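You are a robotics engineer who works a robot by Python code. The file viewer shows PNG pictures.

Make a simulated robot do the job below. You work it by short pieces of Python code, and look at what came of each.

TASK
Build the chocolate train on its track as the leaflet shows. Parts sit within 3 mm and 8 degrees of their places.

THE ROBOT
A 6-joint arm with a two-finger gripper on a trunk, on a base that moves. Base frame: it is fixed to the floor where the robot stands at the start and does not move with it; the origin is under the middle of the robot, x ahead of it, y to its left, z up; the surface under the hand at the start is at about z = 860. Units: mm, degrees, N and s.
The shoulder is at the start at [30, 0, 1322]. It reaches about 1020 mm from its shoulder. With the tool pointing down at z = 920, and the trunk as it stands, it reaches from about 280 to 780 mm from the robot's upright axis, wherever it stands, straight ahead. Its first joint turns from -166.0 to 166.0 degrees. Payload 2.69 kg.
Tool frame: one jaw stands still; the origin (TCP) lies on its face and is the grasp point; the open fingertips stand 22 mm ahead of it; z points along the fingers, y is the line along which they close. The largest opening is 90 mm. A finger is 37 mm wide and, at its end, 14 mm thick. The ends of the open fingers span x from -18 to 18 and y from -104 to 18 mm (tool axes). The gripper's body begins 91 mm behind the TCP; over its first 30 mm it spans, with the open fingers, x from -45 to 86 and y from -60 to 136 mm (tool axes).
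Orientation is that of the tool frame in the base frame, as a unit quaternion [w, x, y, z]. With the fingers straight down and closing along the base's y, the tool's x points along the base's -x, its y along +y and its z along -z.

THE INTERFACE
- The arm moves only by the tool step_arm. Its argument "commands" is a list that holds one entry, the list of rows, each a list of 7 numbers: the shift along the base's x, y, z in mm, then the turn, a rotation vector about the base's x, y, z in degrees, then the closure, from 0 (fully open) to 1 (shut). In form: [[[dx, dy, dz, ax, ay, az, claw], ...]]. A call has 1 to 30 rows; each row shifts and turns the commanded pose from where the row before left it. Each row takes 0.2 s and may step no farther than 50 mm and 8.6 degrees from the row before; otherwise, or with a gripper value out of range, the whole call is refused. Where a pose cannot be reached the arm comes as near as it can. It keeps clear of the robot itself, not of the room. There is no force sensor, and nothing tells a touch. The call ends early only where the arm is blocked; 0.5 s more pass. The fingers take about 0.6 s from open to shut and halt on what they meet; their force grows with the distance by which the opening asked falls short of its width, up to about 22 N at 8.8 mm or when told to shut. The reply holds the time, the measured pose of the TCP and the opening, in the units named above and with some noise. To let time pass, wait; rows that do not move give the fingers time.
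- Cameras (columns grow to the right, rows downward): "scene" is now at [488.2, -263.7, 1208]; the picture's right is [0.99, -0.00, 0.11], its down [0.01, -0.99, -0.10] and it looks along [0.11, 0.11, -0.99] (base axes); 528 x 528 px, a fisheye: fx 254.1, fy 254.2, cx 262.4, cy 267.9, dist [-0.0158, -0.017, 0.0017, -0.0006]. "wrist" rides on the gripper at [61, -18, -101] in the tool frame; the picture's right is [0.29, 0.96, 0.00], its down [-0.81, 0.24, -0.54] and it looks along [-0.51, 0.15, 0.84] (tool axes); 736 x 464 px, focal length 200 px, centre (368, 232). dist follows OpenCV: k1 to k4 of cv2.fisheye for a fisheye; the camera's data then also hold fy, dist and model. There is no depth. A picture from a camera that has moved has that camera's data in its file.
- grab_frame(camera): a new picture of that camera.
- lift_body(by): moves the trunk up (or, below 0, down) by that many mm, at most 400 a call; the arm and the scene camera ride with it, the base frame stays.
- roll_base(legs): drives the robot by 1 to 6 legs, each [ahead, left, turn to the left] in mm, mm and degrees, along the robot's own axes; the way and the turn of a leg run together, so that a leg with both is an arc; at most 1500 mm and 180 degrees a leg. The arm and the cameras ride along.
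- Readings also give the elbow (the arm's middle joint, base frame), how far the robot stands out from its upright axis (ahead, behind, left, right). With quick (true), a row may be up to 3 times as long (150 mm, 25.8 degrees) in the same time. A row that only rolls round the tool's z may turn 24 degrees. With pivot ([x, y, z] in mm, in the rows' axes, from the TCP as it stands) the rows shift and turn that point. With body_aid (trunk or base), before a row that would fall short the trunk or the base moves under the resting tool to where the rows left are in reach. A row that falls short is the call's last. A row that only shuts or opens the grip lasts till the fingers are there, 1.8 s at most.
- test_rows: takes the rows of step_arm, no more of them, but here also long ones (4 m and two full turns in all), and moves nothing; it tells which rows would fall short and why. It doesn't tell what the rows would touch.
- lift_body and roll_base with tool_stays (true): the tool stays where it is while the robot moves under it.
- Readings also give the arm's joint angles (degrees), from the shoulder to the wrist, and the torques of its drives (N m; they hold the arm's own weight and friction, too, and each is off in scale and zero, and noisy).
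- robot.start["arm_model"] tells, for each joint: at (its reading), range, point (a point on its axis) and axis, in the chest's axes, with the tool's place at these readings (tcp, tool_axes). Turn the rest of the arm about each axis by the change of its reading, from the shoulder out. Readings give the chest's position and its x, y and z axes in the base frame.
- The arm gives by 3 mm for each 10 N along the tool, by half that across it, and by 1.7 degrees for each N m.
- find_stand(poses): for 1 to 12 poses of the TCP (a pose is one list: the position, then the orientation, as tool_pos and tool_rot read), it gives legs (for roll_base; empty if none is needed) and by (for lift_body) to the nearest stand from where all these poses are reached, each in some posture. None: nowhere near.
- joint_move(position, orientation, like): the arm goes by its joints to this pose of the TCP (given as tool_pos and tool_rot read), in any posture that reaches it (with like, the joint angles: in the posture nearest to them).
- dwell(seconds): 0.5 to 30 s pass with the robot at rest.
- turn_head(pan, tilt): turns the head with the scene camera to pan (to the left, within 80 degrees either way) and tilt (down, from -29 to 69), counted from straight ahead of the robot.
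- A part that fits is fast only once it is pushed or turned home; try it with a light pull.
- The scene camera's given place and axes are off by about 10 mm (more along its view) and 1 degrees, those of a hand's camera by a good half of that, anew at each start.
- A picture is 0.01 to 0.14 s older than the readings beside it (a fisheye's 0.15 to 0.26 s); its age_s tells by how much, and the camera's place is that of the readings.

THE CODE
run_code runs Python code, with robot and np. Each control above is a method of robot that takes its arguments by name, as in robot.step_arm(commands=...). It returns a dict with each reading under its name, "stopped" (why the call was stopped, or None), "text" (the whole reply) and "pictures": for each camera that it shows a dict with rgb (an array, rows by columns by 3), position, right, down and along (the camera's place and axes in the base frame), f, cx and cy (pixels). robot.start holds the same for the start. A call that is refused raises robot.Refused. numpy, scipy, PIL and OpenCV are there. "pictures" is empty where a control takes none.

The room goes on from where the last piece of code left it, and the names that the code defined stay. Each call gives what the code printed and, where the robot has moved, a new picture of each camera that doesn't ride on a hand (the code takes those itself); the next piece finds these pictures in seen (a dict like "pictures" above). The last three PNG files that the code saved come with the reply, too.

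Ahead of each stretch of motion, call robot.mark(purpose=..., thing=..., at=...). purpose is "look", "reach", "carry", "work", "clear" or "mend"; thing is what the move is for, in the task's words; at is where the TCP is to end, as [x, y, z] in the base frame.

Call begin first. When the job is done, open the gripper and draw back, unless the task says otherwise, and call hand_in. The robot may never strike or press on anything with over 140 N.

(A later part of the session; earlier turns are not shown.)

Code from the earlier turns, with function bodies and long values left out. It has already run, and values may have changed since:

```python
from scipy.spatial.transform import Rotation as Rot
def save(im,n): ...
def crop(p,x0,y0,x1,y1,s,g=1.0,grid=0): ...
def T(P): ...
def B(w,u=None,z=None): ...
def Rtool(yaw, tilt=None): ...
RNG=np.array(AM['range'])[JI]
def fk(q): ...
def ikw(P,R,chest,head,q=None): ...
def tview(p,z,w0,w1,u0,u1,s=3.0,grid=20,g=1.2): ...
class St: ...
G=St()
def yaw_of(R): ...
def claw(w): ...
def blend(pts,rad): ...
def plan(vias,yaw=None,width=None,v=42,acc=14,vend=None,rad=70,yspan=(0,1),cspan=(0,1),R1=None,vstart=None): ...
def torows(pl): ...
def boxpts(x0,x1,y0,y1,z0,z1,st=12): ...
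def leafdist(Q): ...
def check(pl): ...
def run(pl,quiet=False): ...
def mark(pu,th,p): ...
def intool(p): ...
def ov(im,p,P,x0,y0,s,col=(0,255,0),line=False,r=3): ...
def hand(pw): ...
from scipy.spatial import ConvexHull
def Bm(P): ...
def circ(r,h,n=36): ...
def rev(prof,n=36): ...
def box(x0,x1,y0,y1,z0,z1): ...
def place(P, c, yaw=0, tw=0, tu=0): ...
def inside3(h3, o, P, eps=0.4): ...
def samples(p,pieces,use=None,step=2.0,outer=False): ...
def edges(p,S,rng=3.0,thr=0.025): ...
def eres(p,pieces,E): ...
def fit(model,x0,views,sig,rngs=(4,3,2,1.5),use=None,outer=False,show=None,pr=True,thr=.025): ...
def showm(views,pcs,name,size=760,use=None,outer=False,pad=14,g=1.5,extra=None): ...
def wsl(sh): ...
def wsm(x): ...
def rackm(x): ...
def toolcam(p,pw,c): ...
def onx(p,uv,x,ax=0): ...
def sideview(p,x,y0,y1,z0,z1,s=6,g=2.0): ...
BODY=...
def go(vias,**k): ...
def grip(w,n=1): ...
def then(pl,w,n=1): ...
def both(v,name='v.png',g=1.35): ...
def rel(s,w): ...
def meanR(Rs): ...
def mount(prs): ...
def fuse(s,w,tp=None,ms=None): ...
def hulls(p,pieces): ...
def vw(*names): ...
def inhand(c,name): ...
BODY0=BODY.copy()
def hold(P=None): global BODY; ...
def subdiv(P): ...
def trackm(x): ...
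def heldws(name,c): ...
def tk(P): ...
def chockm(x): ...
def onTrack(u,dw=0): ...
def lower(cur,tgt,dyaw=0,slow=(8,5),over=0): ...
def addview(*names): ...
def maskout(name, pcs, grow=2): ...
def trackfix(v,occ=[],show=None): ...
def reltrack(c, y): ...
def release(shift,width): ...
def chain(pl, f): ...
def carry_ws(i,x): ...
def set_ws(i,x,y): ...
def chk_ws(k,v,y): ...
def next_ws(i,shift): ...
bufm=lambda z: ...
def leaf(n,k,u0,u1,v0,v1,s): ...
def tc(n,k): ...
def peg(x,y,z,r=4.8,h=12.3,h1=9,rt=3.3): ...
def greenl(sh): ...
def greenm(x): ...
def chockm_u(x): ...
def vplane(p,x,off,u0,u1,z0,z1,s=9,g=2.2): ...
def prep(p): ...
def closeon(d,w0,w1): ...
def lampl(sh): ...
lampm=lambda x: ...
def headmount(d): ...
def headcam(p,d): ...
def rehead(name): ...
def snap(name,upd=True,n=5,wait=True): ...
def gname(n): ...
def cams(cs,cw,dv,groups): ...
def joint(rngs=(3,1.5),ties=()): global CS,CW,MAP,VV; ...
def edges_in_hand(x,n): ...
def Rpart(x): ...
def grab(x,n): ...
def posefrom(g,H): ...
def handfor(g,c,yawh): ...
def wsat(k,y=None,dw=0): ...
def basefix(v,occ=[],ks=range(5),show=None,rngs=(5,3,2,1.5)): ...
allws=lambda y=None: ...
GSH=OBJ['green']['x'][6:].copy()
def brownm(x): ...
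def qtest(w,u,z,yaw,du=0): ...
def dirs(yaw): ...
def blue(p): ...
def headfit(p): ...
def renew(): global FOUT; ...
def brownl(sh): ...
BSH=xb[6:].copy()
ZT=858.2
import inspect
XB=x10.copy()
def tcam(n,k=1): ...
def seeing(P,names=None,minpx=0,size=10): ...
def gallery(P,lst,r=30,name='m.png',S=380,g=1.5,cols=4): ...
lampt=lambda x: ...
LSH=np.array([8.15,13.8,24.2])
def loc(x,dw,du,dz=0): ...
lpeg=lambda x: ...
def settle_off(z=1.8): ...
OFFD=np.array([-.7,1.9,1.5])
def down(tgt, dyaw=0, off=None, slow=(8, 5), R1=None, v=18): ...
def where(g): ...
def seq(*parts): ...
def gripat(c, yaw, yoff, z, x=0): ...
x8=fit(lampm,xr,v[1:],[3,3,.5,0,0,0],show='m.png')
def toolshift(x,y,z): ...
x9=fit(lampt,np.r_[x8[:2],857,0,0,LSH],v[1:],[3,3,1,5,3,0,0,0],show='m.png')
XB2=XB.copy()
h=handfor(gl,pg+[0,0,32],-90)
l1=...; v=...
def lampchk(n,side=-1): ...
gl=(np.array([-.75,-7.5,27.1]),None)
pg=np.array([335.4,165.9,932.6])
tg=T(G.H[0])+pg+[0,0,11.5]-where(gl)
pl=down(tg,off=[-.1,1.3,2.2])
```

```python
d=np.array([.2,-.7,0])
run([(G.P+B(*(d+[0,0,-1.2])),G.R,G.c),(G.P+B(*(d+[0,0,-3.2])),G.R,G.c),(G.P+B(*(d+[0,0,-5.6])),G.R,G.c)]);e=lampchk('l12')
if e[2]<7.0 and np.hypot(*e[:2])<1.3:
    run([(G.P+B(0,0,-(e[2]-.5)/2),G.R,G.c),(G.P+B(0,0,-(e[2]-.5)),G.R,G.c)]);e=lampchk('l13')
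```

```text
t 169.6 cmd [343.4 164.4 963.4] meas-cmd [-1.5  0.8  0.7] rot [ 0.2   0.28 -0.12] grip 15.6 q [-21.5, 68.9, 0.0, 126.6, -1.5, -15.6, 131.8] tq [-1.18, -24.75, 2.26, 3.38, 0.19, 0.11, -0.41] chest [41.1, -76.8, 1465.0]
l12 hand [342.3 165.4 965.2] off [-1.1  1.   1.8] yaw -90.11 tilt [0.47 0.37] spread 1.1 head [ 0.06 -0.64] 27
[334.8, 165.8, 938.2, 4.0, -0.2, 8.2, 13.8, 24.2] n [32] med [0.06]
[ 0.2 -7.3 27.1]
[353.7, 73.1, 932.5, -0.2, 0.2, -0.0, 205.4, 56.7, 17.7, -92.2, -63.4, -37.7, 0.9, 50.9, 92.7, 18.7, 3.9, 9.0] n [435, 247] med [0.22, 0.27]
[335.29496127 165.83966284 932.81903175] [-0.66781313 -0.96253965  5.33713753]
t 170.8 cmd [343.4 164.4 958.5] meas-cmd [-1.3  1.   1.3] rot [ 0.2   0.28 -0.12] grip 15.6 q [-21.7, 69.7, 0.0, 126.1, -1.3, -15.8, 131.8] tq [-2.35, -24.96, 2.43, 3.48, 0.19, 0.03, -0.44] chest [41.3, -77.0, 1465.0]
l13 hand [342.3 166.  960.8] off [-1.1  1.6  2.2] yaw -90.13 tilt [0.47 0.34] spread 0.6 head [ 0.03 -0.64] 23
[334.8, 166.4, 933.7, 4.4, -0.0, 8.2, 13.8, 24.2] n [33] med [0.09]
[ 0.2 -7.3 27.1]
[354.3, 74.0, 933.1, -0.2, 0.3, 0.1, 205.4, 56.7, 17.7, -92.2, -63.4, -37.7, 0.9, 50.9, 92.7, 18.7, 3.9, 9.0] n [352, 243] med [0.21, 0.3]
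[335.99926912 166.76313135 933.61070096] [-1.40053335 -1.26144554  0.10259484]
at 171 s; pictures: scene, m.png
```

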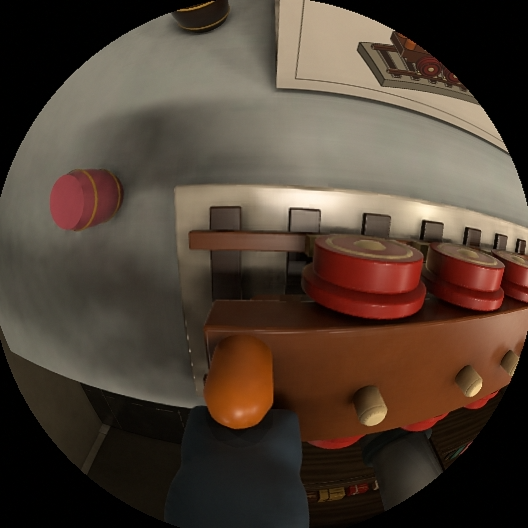

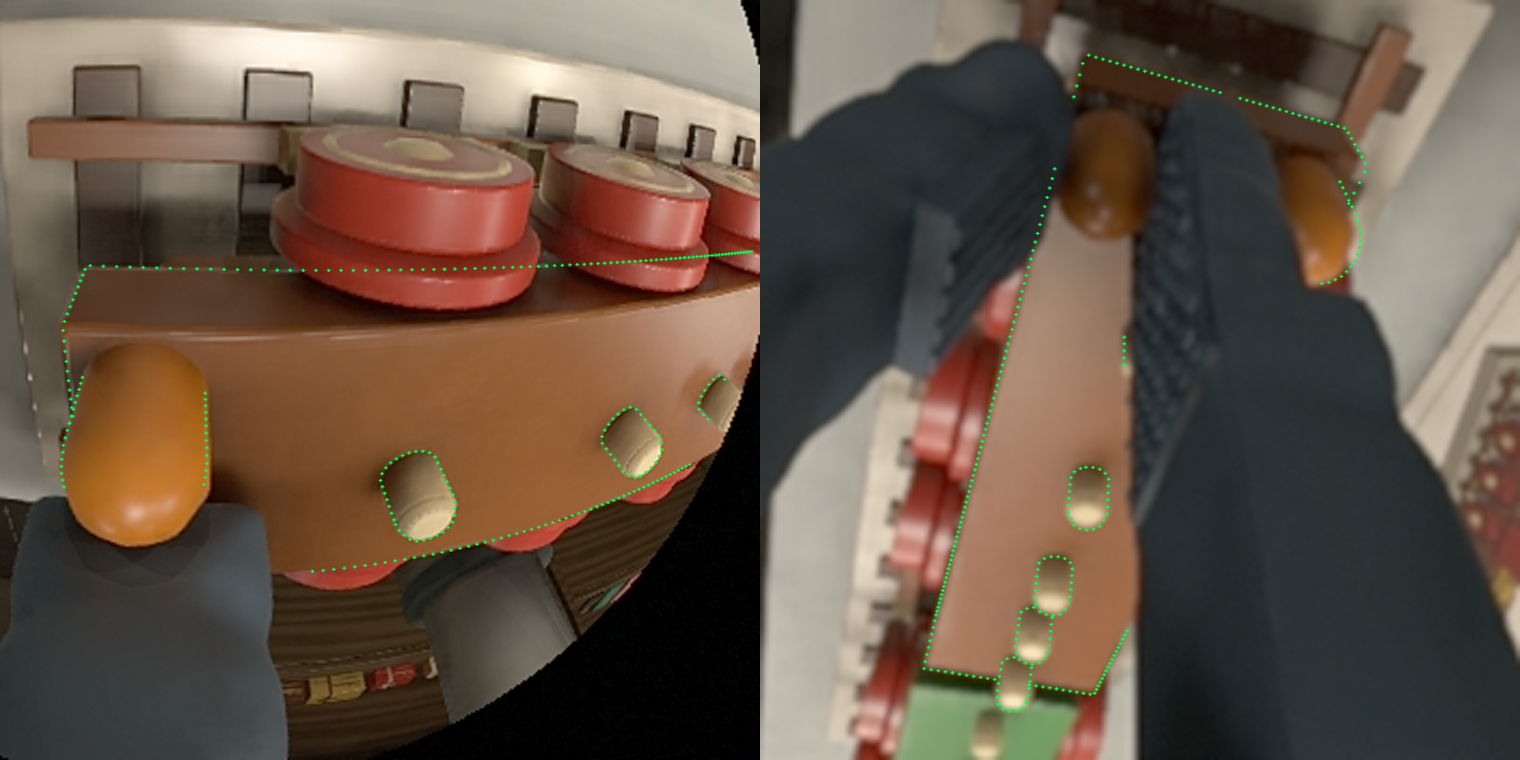

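```python
XB3=XB2.copy();XB3[:4]=[354.3,73.5,932.7,-.1]
L_=seeing((725,-228,862));print(L_[:40])
L2=[a for a in L_ if a[1] in ('0','1','2','3','4','a1','a2','n1','n2','k1','k2','k3','k6','l8','r1')]
gallery((735,-170,870),L2[:12],r=110,S=500,cols=3,g=1.7)
```

```text
[(252, 'k5', 0), (255, 'k3', 0), (256, 'k2', 0), (256, 'k4', 0), (265, 'k6', 0), (266, 'k1', 0), (395, '0', 0), (435, '0', 1), (438, 'n1', 1), (442, 'g12', 1), (443, 'g11', 1), (447, 'g10', 1), (447, 'n2', 1), (453, 'g9', 1), (463, 'd4', 1), (475, 'h4', 1), (488, 'h3', 1), (519, '1', 0), (528, 'k10', 1), (528, 'k9', 1), (531, 'k8', 1), (535, 'k7', 1), (567, '1', 1), (567, 'b2', 1), (573, '2', 1), (582, 'b1', 1), (586, '2', 0)]
at 171 s; pictures: m.png
```

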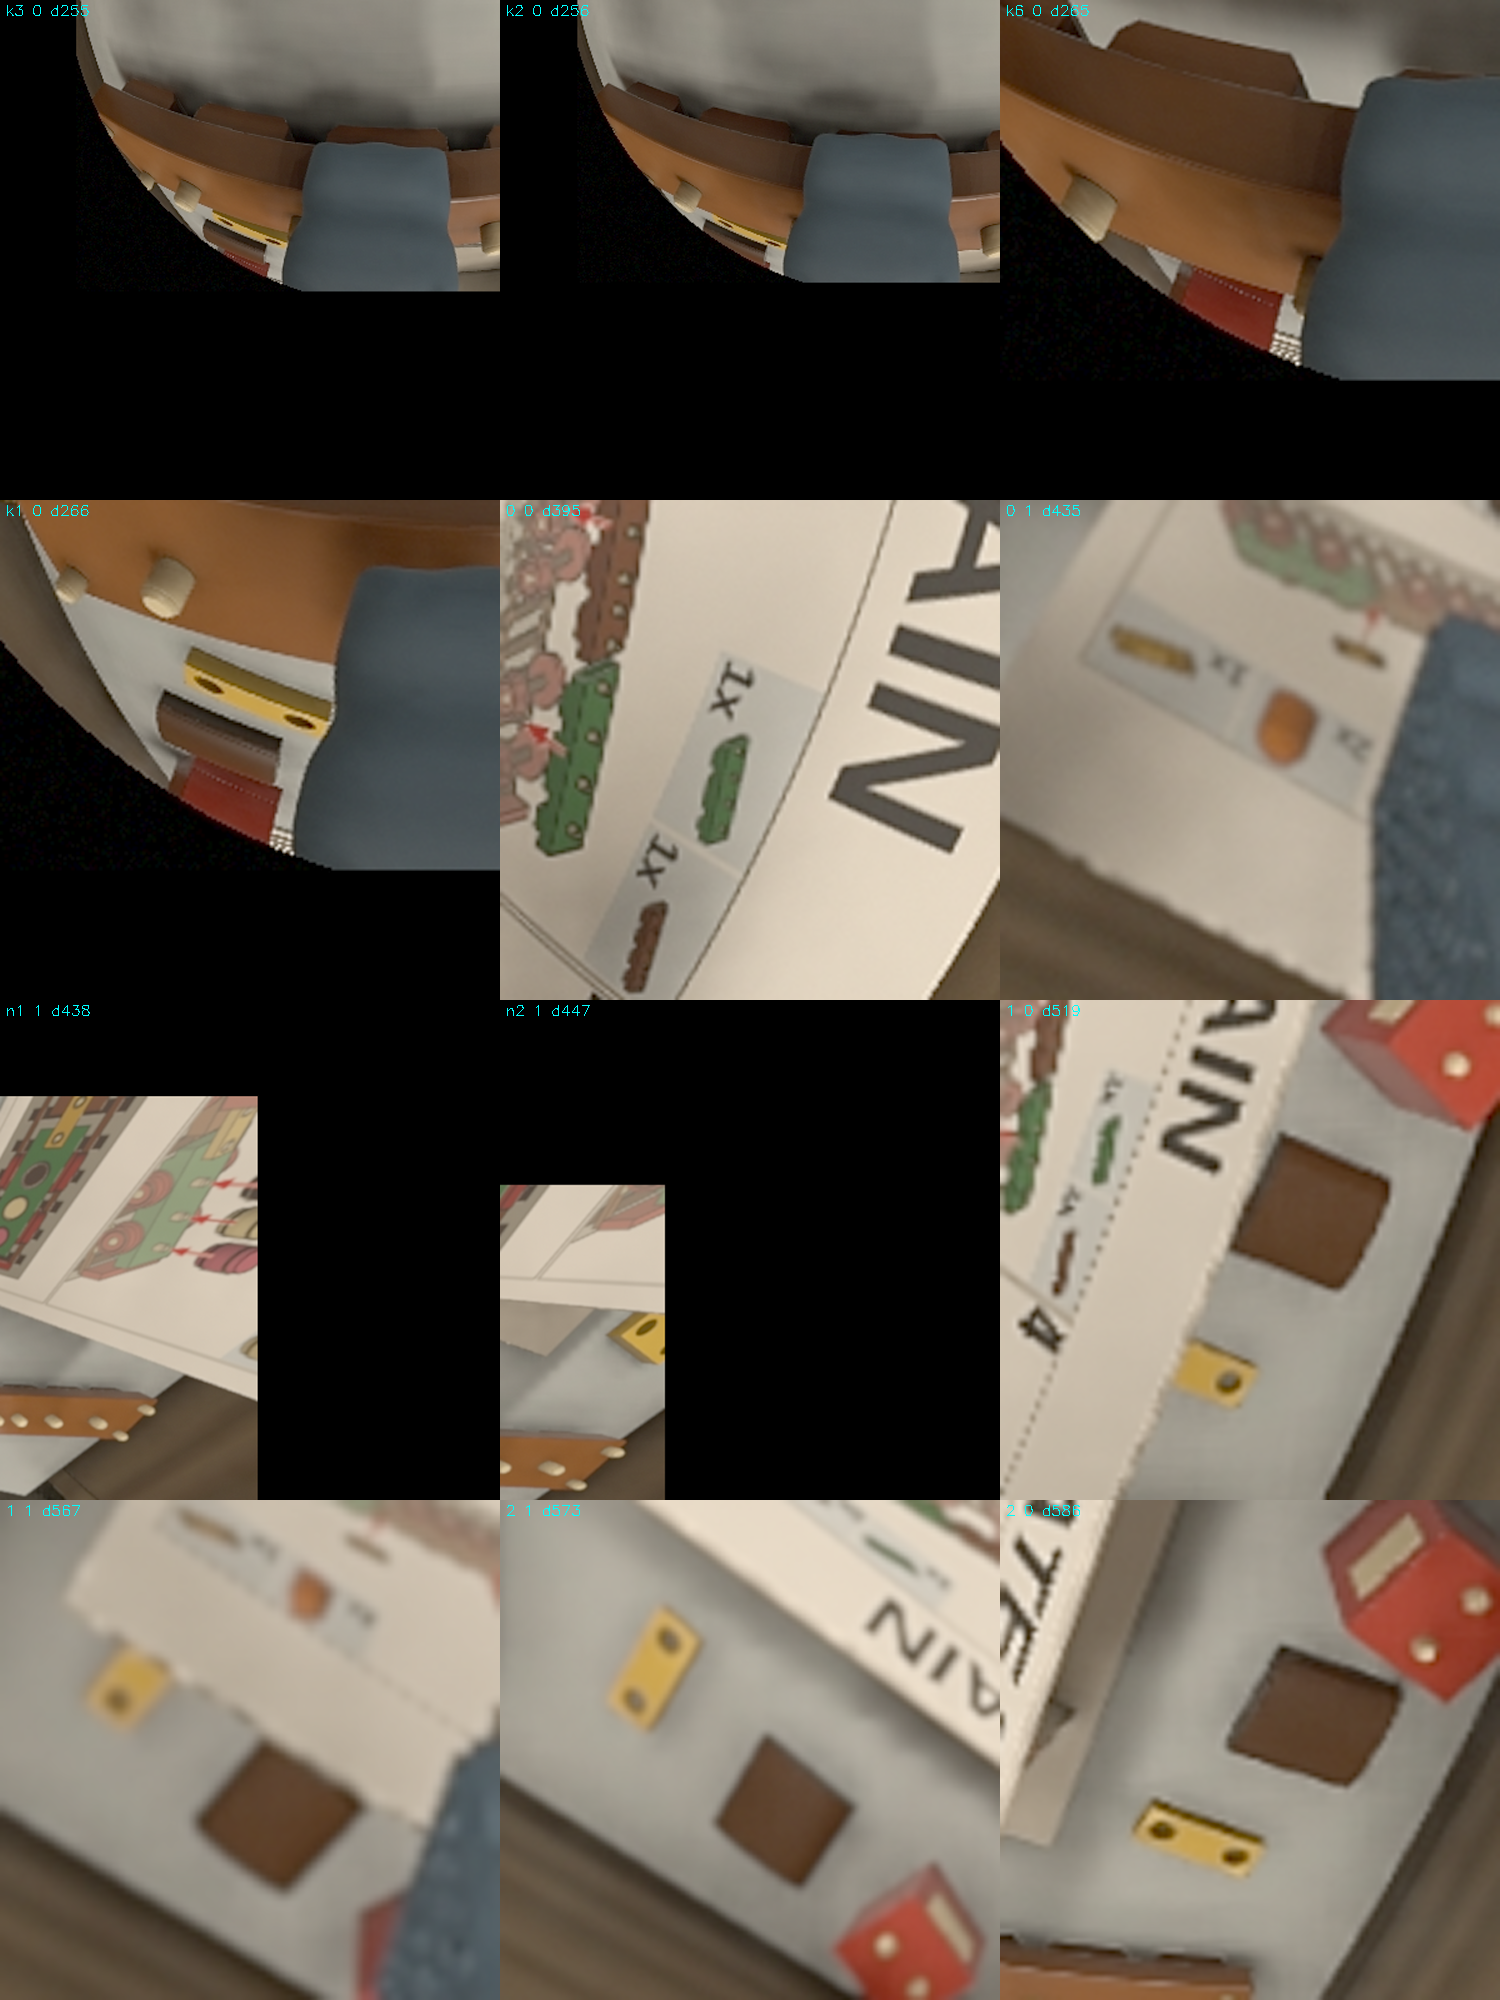

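```python
def coupl(sh): L,W,t,d,r=sh;return [box(-W/2,W/2,-L/2,L/2,-t,0)]+[circ(r,.05,20)+[0,s*d/2,0] for s in(1,-1)]
def coupl(sh): L,W,t,d,r=sh;return [box(-W/2,W/2,-L/2,L/2,-t,0)]+[rev([(r,.45),(r,.5)],20)+[0,s*d/2,-.0] for s in(1,-1)]
coupm=lambda x:[place(P,x[:3],x[3],x[4],x[5]) for P in coupl(x[6:])]
cv=[vw('k1')[0],vw('2')[0],vw('2')[1],vw('n2')[1]]
xc_=fit(coupm,[725.5,-228,ZT+8,84,0,0,58,22,8,37,5.8],cv,[5,5,3,5,0,0,3,2,2,1,1],rngs=(5,3,2,1.5),show='m.png')
save(tview(vw('2')[0],ZT,600,850,-330,120,s=3,g=1.6),'m2.png')
for yaw in (-6,174,168,160): print(yaw,qtest(725,-228,883,yaw),round(leafdist(BODY@Rtool(yaw).T+B(725,-228,883)).min()))
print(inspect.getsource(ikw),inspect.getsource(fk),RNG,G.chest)
```

```text
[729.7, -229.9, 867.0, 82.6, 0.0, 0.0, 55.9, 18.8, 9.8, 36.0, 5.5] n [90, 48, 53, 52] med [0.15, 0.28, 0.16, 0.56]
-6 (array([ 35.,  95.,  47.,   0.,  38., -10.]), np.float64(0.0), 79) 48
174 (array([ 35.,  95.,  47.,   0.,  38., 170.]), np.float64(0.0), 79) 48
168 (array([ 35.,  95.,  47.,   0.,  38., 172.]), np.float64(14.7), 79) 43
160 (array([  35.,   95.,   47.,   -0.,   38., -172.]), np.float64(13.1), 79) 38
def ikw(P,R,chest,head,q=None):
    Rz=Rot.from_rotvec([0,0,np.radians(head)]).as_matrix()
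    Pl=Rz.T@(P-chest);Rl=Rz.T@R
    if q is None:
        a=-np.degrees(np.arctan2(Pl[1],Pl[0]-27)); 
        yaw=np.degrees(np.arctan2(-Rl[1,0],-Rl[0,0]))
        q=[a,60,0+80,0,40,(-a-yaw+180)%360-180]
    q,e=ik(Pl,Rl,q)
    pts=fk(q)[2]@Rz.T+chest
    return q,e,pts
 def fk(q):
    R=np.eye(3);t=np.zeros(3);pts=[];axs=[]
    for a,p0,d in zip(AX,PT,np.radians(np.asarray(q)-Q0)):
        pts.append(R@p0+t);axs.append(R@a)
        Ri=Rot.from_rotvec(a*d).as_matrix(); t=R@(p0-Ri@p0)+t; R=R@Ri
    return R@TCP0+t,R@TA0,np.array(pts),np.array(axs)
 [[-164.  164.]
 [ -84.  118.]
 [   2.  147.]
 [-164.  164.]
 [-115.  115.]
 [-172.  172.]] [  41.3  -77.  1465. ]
at 171 s; pictures: m.png, m2.png
```

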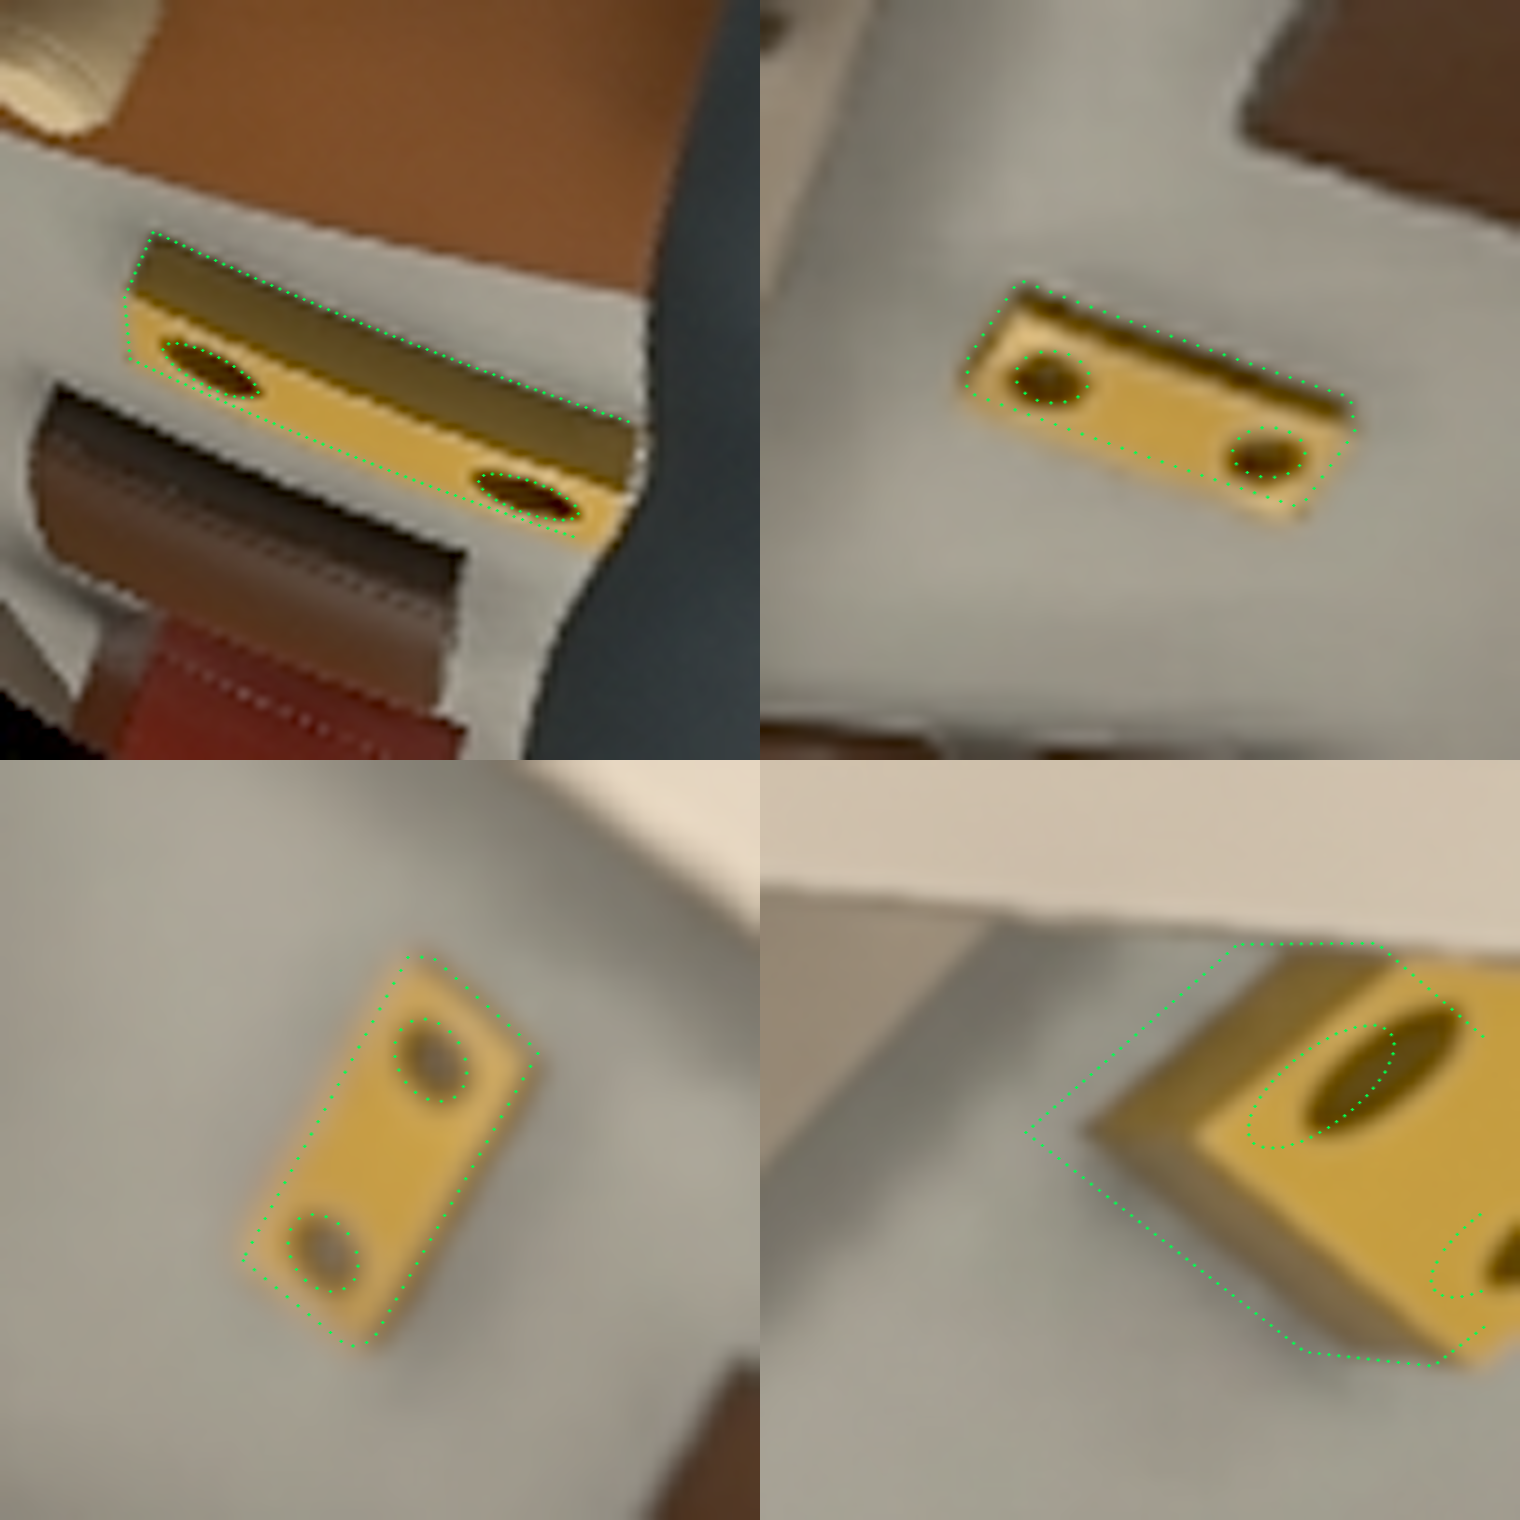

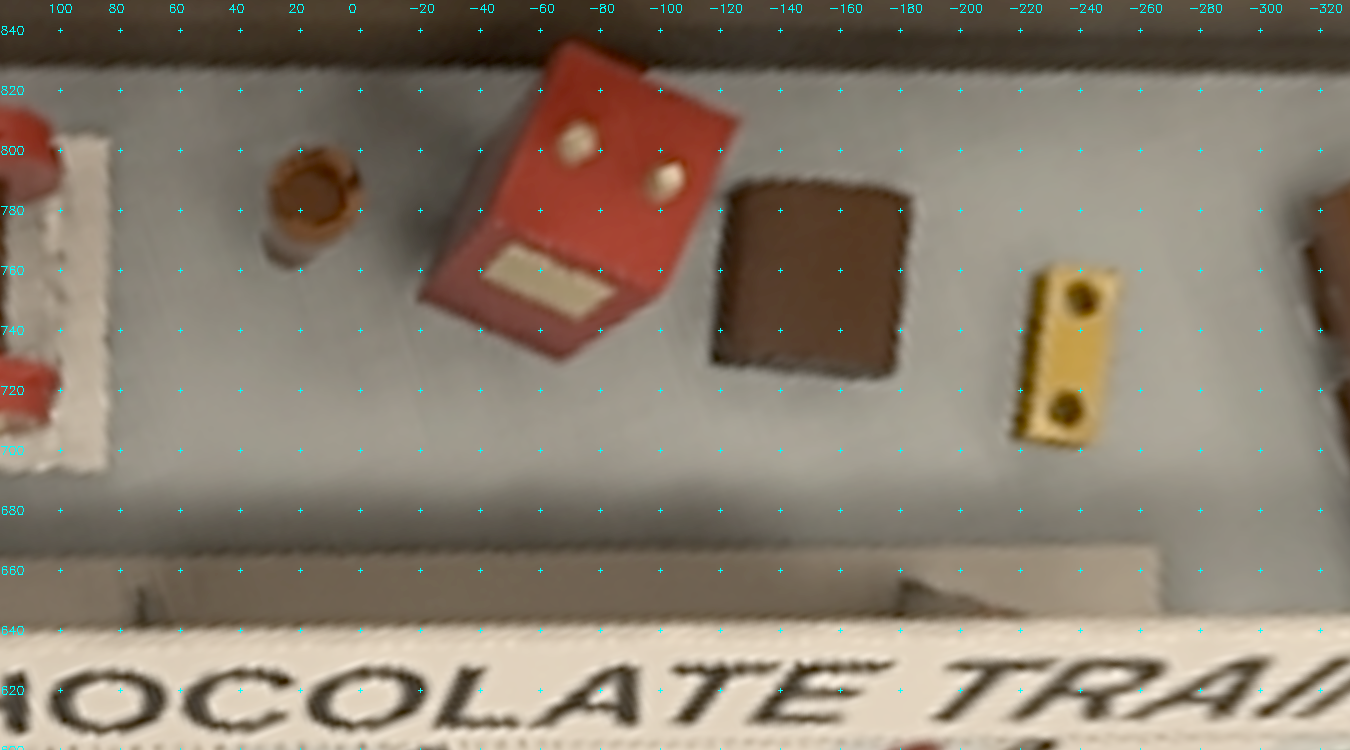

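```python
p=tcam('l13',0);print('scene cam in tool',p['position'].round(1),p['along'].round(2));print(tcam('l13',1)['position'].round(1))
for z0,z1 in((-260,-200),(-200,-150),(-150,-125),(-125,-90),(-90,-59),(-59,30)):
    m=(BODY0[:,2]>=z0)&(BODY0[:,2]<z1);print(z0,z1,BODY0[m].min(0).round(),BODY0[m].max(0).round())
L_=seeing((762,-53,900));print(L_)
gallery((762,-53,900),[a for a in L_ if a[1][0] in '1234ar' or a[1] in('l1','l2','k1','g1','g2')][:16],r=70,S=380,cols=4,g=1.7)
```

```text
scene cam in tool [ -4.6  76.9 -30.4] [-0.   -0.32  0.95]
[  61.8  -20.5 -101.1]
-260 -200 [ -50.  -50. -260.] [  50.  140. -208.]
-200 -150 [ -50.  -50. -199.] [  50.  140. -158.]
-150 -125 [ -50.  -60. -150.] [  86.  140. -134.]
-125 -90 [ -45.  -70. -122.] [ 86. 140. -91.]
-90 -59 [-45. -70. -85.] [ 45. 140. -60.]
-59 30 [-20. -70. -54.] [20. 22. 22.]
[(283, '3', 1), (283, '4', 1), (356, '0', 0), (455, 'k10', 1), (455, 'k9', 1), (458, 'k8', 1), (462, 'k7', 1), (479, '1', 0), (483, '2', 0), (492, 'h2', 1), (496, 'h3', 1), (508, 'h4', 1), (516, 'l6', 1), (516, 'l7', 1), (518, 'l5', 1), (524, '2', 1), (527, 'l4', 1), (546, 'l13', 1), (547, 'l12', 1), (549, 'l11', 1), (554, 'l10', 1)]
at 171 s; pictures: m.png
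```

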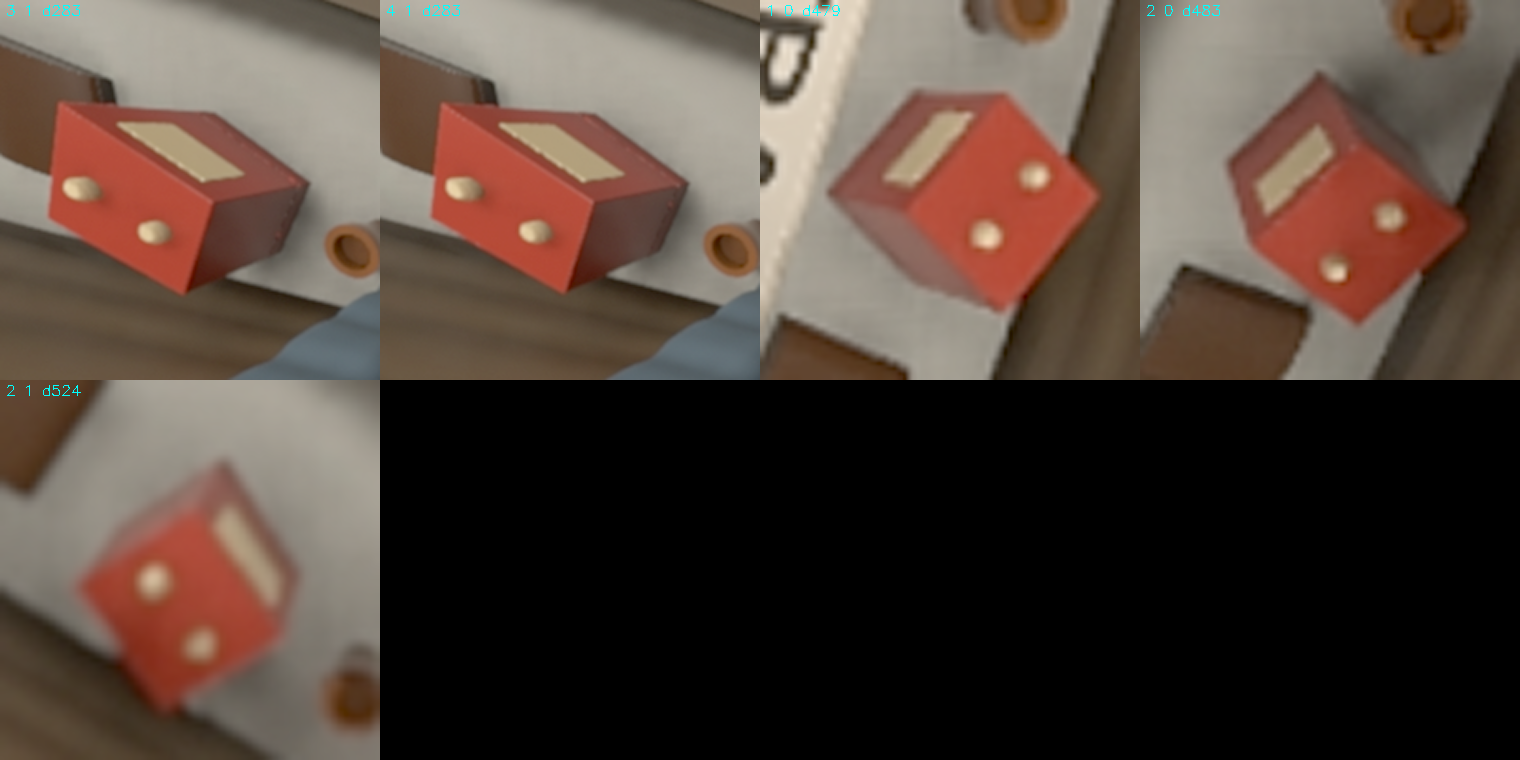

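```python
def cabl(sh): L,W,H,d=sh;return [box(-W/2,W/2,-L/2,L/2,0,H)]+[peg(0,s*d/2,H,*GSH[5:]) for s in(1,-1)]
cabm=lambda x:[place(P,x[:3],x[3],x[4],x[5]) for P in cabl(x[6:])]
cv=[vw('3')[1],vw('1')[0],vw('2')[0],vw('2')[1]]
xcab=fit(cabm,[764,-53,ZT,-27,0,0,52,56,70,26],cv,[5,5,0,5,0,0,4,4,6,2],rngs=(7,5,3,2,1.5),show='m.png')
save(crop(vw('l8')[1],368,200,736,464,4,2.0,grid=20),'m2.png')
```

```text
[764.8, -52.6, 858.2, -24.0, 0.0, 0.0, 52.8, 53.5, 77.8, 24.9] n [242, 94, 87, 70] med [0.15, 0.25, 0.36, 0.16]
at 171 s; pictures: m.png, m2.png
```

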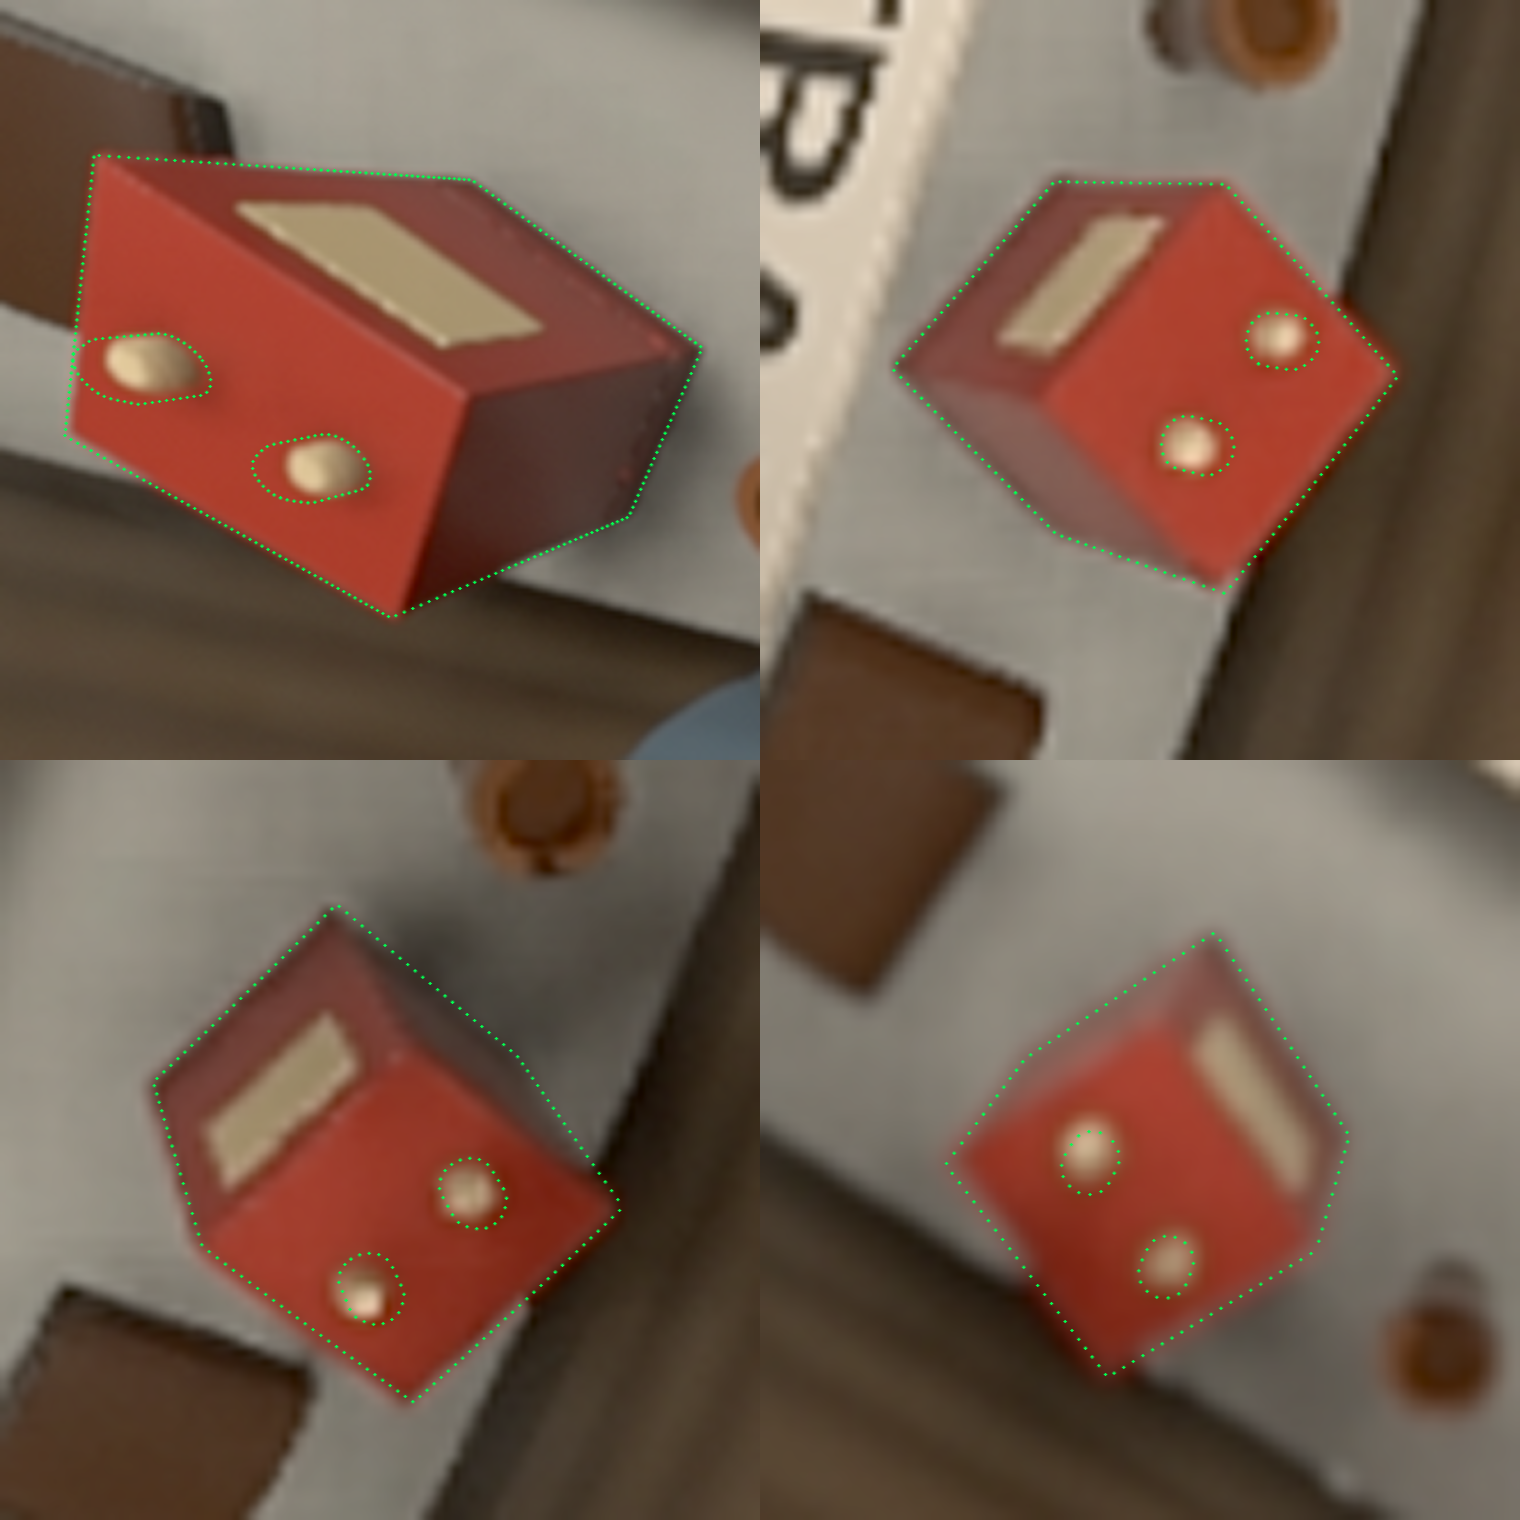

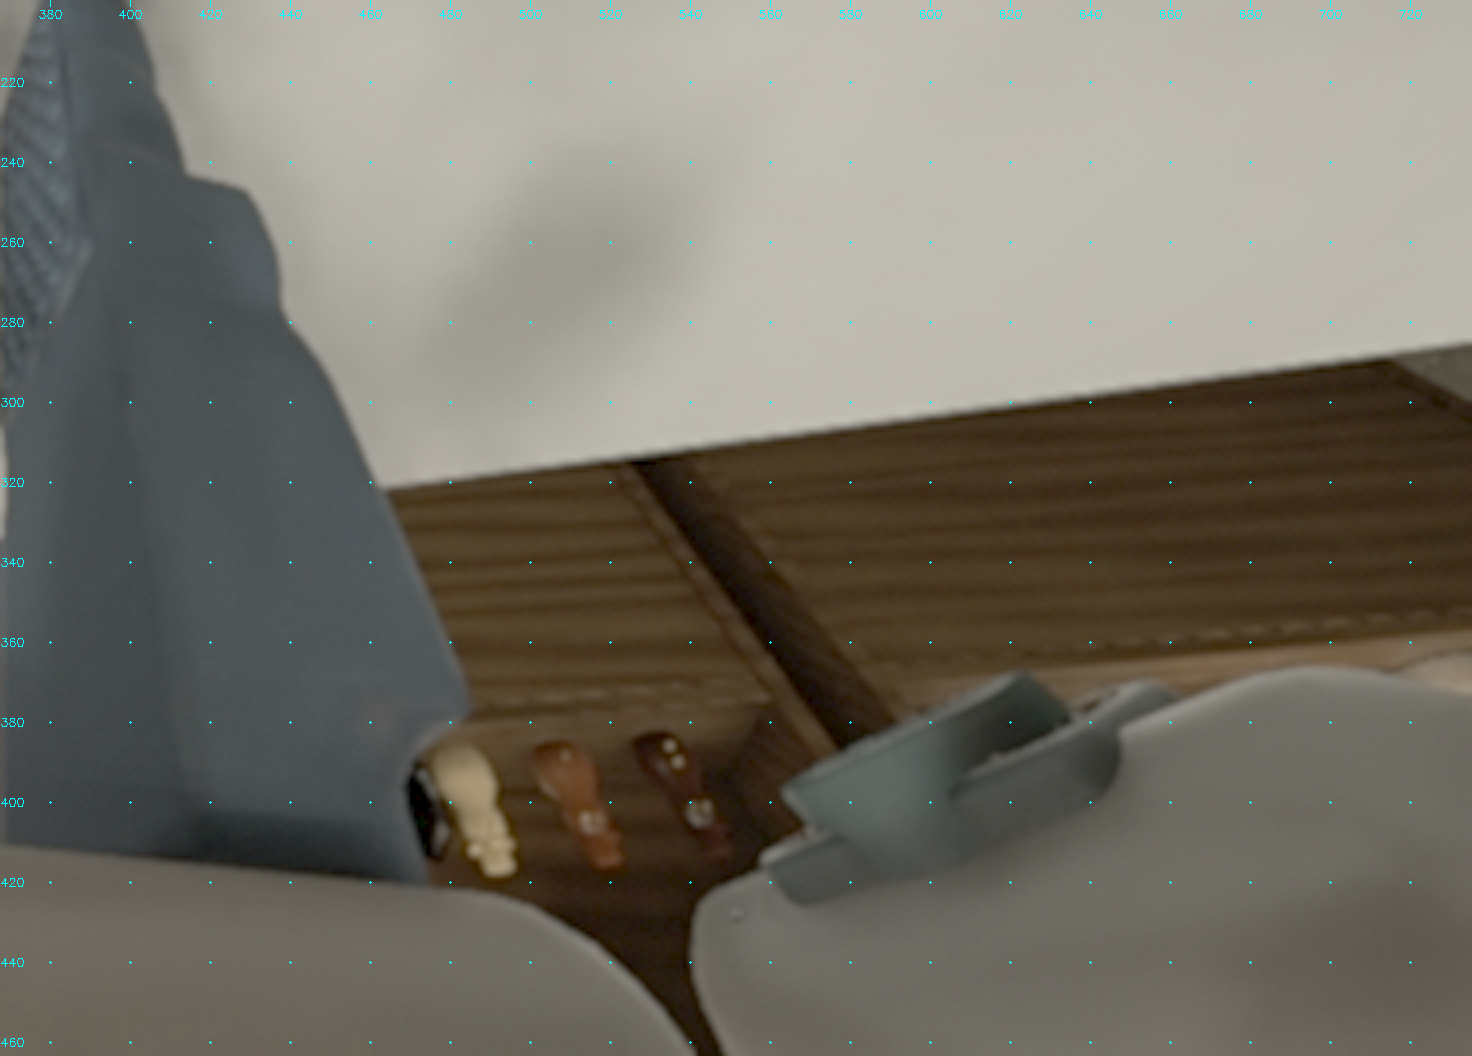

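```python
q=tcam('l8',1)
for uv in [(622,368),(564,397),(690,366),(735,372),(542,430)]:
    print(uv,[onx(q,[uv],x)[0].round().tolist() for x in (25,10,0,-15,-30)])
from scipy.spatial import cKDTree
def surf(P,n=4000):
    h=ConvexHull(P,qhull_options='QJ');tr=P[h.simplices];a=np.linalg.norm(np.cross(tr[:,1]-tr[:,0],tr[:,2]-tr[:,0]),axis=1);rg=np.random.default_rng(0)
    k=rg.choice(len(tr),n,p=a/a.sum());w=rg.dirichlet([1,1,1],n);return np.vstack([P,(tr[k]*w[:,:,None]).sum(1)])
cabpts=np.vstack([surf(P,2000) for P in cabm(xcab)]);kt=cKDTree(cabpts)
for yaw in(-7.4,-12):
    h=gripat(xc_,yaw,14,883);print(h,kt.query(BODY0@Rtool(yaw).T+B(*h))[0].min(),qtest(*h,yaw))
```

```text
(622, 368) [[25.0, 58.0, -77.0], [10.0, 91.0, -67.0], [0.0, 112.0, -61.0], [-15.0, 144.0, -51.0], [-30.0, 176.0, -41.0]]
(564, 397) [[25.0, 31.0, -86.0], [10.0, 53.0, -79.0], [0.0, 67.0, -75.0], [-15.0, 88.0, -69.0], [-30.0, 109.0, -62.0]]
(690, 366) [[25.0, 91.0, -73.0], [10.0, 137.0, -61.0], [0.0, 167.0, -54.0], [-15.0, 212.0, -42.0], [-30.0, 258.0, -31.0]]
(735, 372) [[25.0, 113.0, -72.0], [10.0, 168.0, -60.0], [0.0, 204.0, -52.0], [-15.0, 258.0, -40.0], [-30.0, 313.0, -28.0]]
(542, 430) [[25.0, 21.0, -91.0], [10.0, 38.0, -87.0], [0.0, 50.0, -84.0], [-15.0, 67.0, -80.0], [-30.0, 84.0, -76.0]]
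[ 731.47801293 -215.99898916  883.        ] 7.135609844466826 (array([34., 96., 46.,  0., 39., -7.]), np.float64(0.0), 83)
[ 732.58563825 -216.18831903  883.        ] 7.059377333083832 (array([34., 96., 46.,  0., 39., -3.]), np.float64(0.0), 83)
at 171 s; pictures: none, as the robot has not moved
```

```python
def Rroll(yaw,a):
    # a>0: moving-finger side lower, head side higher
    R=Rtool(yaw);Rr=R@Rot.from_rotvec([-np.radians(a),0,0]).as_matrix();return Rr
Rc=Rroll(-7.4,3);print('tool y z-comp',Rc[2,1].round(3))
def handR(c,gt,R): return T(B(*c[:3])-R@np.array(gt,float))
h=handR(xc_,[0,-14,16],Rc);print(h,kt.query(BODY0@Rc.T+B(*h))[0].min())
G.off=B(*OFFD)
a,b=seq(lambda:[(G.P,G.R,claw(21)),(G.P+B(1.2,0,0),G.R,claw(21))],
        lambda:go([(343.5,165.5,1025),(520,-15,1195),(h[0],h[1],1195),(h[0],h[1],945)],yaw=-7.4,R1=Rc,yspan=(.08,.6),width=33,rad=70,cspan=(.15,.6),vstart=(22,11),v=45))
print(check(a+b),[round(leafdist(BODY@R.T+p).min()) for p,R,c in b])
print([T(p).round().tolist() for p,R,c in b])
```

```text
tool y z-comp 0.052
[ 731.36769154 -216.84841681  883.67105102] 14.947612580535283
rows 31 hand-leaflet 16 arm axis-leaflet 119 ikerr 0.3 q end [ 35.  86.  56.   5.  38. -12.] | would fall short: row 6, 7, 8, 9, 10, 11, 12, 13, 14, 15 (row 6: the arm can't take that pose from this posture; short by 46.0 mm and 11.0 degrees; another posture of the arm reaches the last pose; with body_aid the robot looks for a place from which the rows are in reach)
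False [70, 75, 81, 88, 88, 83, 74, 66, 62, 67, 80, 96, 94, 83, 70, 58, 49, 44, 43, 43, 55, 72, 83, 65, 25, 17, 16, 27, 31]
[[345.0, 164.0, 966.0], [345.0, 164.0, 977.0], [347.0, 162.0, 992.0], [354.0, 154.0, 1017.0], [367.0, 141.0, 1041.0], [382.0, 124.0, 1060.0], [400.0, 107.0, 1077.0], [417.0, 89.0, 1093.0], [434.0, 72.0, 1110.0], [451.0, 54.0, 1127.0], [468.0, 36.0, 1143.0], [486.0, 19.0, 1160.0], [504.0, 0.0, 1174.0], [524.0, -19.0, 1184.0], [545.0, -40.0, 1191.0], [566.0, -60.0, 1193.0], [587.0, -81.0, 1194.0], [609.0, -101.0, 1194.0], [630.0, -122.0, 1194.0], [653.0, -143.0, 1194.0], [684.0, -172.0, 1193.0], [714.0, -202.0, 1182.0], [731.0, -217.0, 1145.0], [732.0, -219.0, 1100.0], [732.0, -219.0, 1056.0], [732.0, -219.0, 1011.0], [732.0, -219.0, 975.0], [732.0, -219.0, 952.0], [732.0, -219.0, 944.0]]
at 171 s; pictures: scene
```

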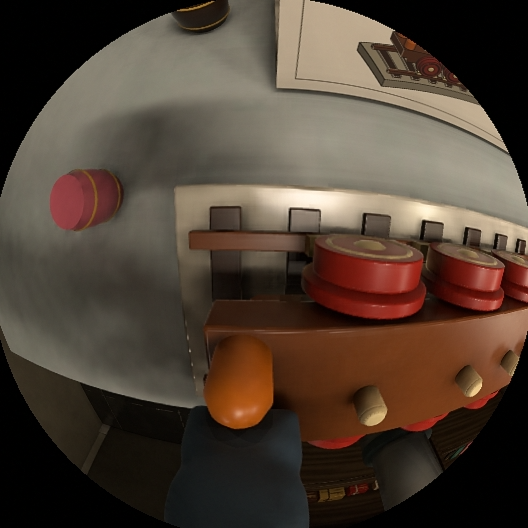

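```python
src=inspect.getsource(plan).replace("R1=None,vstart=None)","R1=None,vstart=None,rspan=None)").replace("R=Rot.from_rotvec(resid*k).as_matrix()@Ry((y1-y0)*k)@G.R","R=Ry((y1-y0)*k)@G.R@Rot.from_rotvec(resid*sm(f,rspan or yspan)).as_matrix()").replace("resid=Rot.from_matrix(Rend@(Ry(y1-y0)@G.R).T).as_rotvec()","resid=Rot.from_matrix((Ry(y1-y0)@G.R).T@Rend).as_rotvec()")
exec(src)
def check(pl):
    q=None;mb=ma=1e9;me=0;qs=[]
    for p,R,c in pl:
        mb=min(mb,leafdist(BODY@R.T+p).min())
        q,e,pts=ikw(p,R,G.chest,G.head,q);me=max(me,e);qs.append(q)
        ma=min(ma,leafdist(np.linspace(pts[3],pts[4],30)).min(),leafdist(np.linspace(pts[1],pts[2],30)).min())
    k=len(pl);idx=np.unique(np.linspace(max(0,k-30),k-1,min(k,30)).round().astype(int)) if k<=33 else np.unique(np.linspace(1,k-1,30).round().astype(int))
    ts=robot.test_rows(commands=[torows([pl[i] for i in idx])])['text']
    print('rows',len(pl),'hand-leaflet %.0f'%mb,'arm axis-leaflet %.0f'%ma,'ikerr %.1f'%me,'max|q4| %.0f'%np.abs(np.array(qs)[:,3]).max(),'q end',np.round(qs[-1]),'|',ts)
    return mb>12 and ma>75 and 'every row' in ts
a,b=seq(lambda:[(G.P,G.R,claw(21)),(G.P+B(1.2,0,0),G.R,claw(21))],
        lambda:go([(343.5,165.5,1025),(520,-15,1190),(h[0]+14,h[1],1190),(h[0]+12,h[1],1020),(h[0],h[1],945)],yaw=-7.4,R1=Rc,yspan=(.08,.6),rspan=(.7,.95),width=33,rad=70,cspan=(.15,.6),vstart=(22,11),v=45))
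ok=check(a+b);print(ok,[round(leafdist(BODY@R.T+p).min()) for p,R,c in b])
```

```text
rows 31 hand-leaflet 21 arm axis-leaflet 119 ikerr 0.0 max|q4| 5 q end [ 35.  86.  56.   5.  38. -12.] | every row is in reach
True [70, 75, 81, 87, 88, 82, 73, 65, 60, 65, 77, 92, 90, 78, 64, 51, 42, 41, 41, 43, 60, 82, 95, 70, 34, 25, 21, 28, 31]
at 171 s; pictures: scene
```

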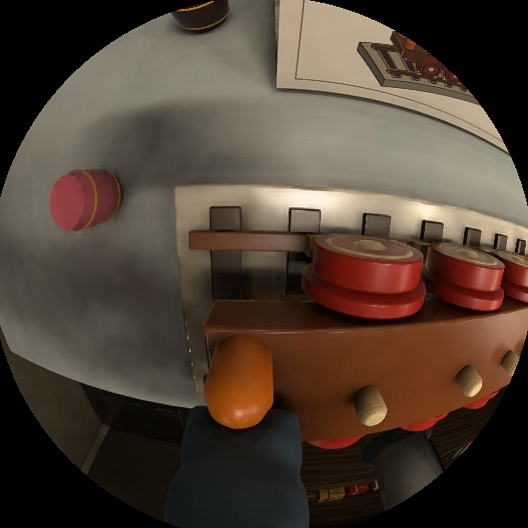

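```python
mark('clear','right orange lamp',(343.5,165.5,1000));run(a,quiet=True)
mark('reach','yellow coupling',h);run(b);v=snap('c1')
xc1=fit(coupm,xc_,v,[4,4,3,4,0,0,2,2,2,1,1],rngs=(5,3,2,1.5),show='m.png');both(v)
```

```text
t 179.4 cmd [ 732.1 -218.7  943.5] meas-cmd [-2.5  1.8  2. ] rot [-0.33  0.43 -0.08] grip 32.8 q [34.1, 84.6, 0.0, 59.1, 4.2, 36.7, -11.2] tq [-1.48, -34.8, 2.12, -6.02, 0.36, 0.14, -0.48] chest [41.9, -81.6, 1467.5]
c1 hand [ 730.4 -216.8  946.3] off [-1.7  1.9  2.8] yaw -7.63 tilt [ 2.54 -0.06] spread 1.0 head [-0.05 -0.06] 52
[728.9, -228.7, 868.2, 82.4, 0.0, 0.0, 55.7, 21.7, 9.2, 36.0, 5.9] n [198, 126] med [0.11, 0.14]
at 180 s; pictures: scene, m.png, v.png
```

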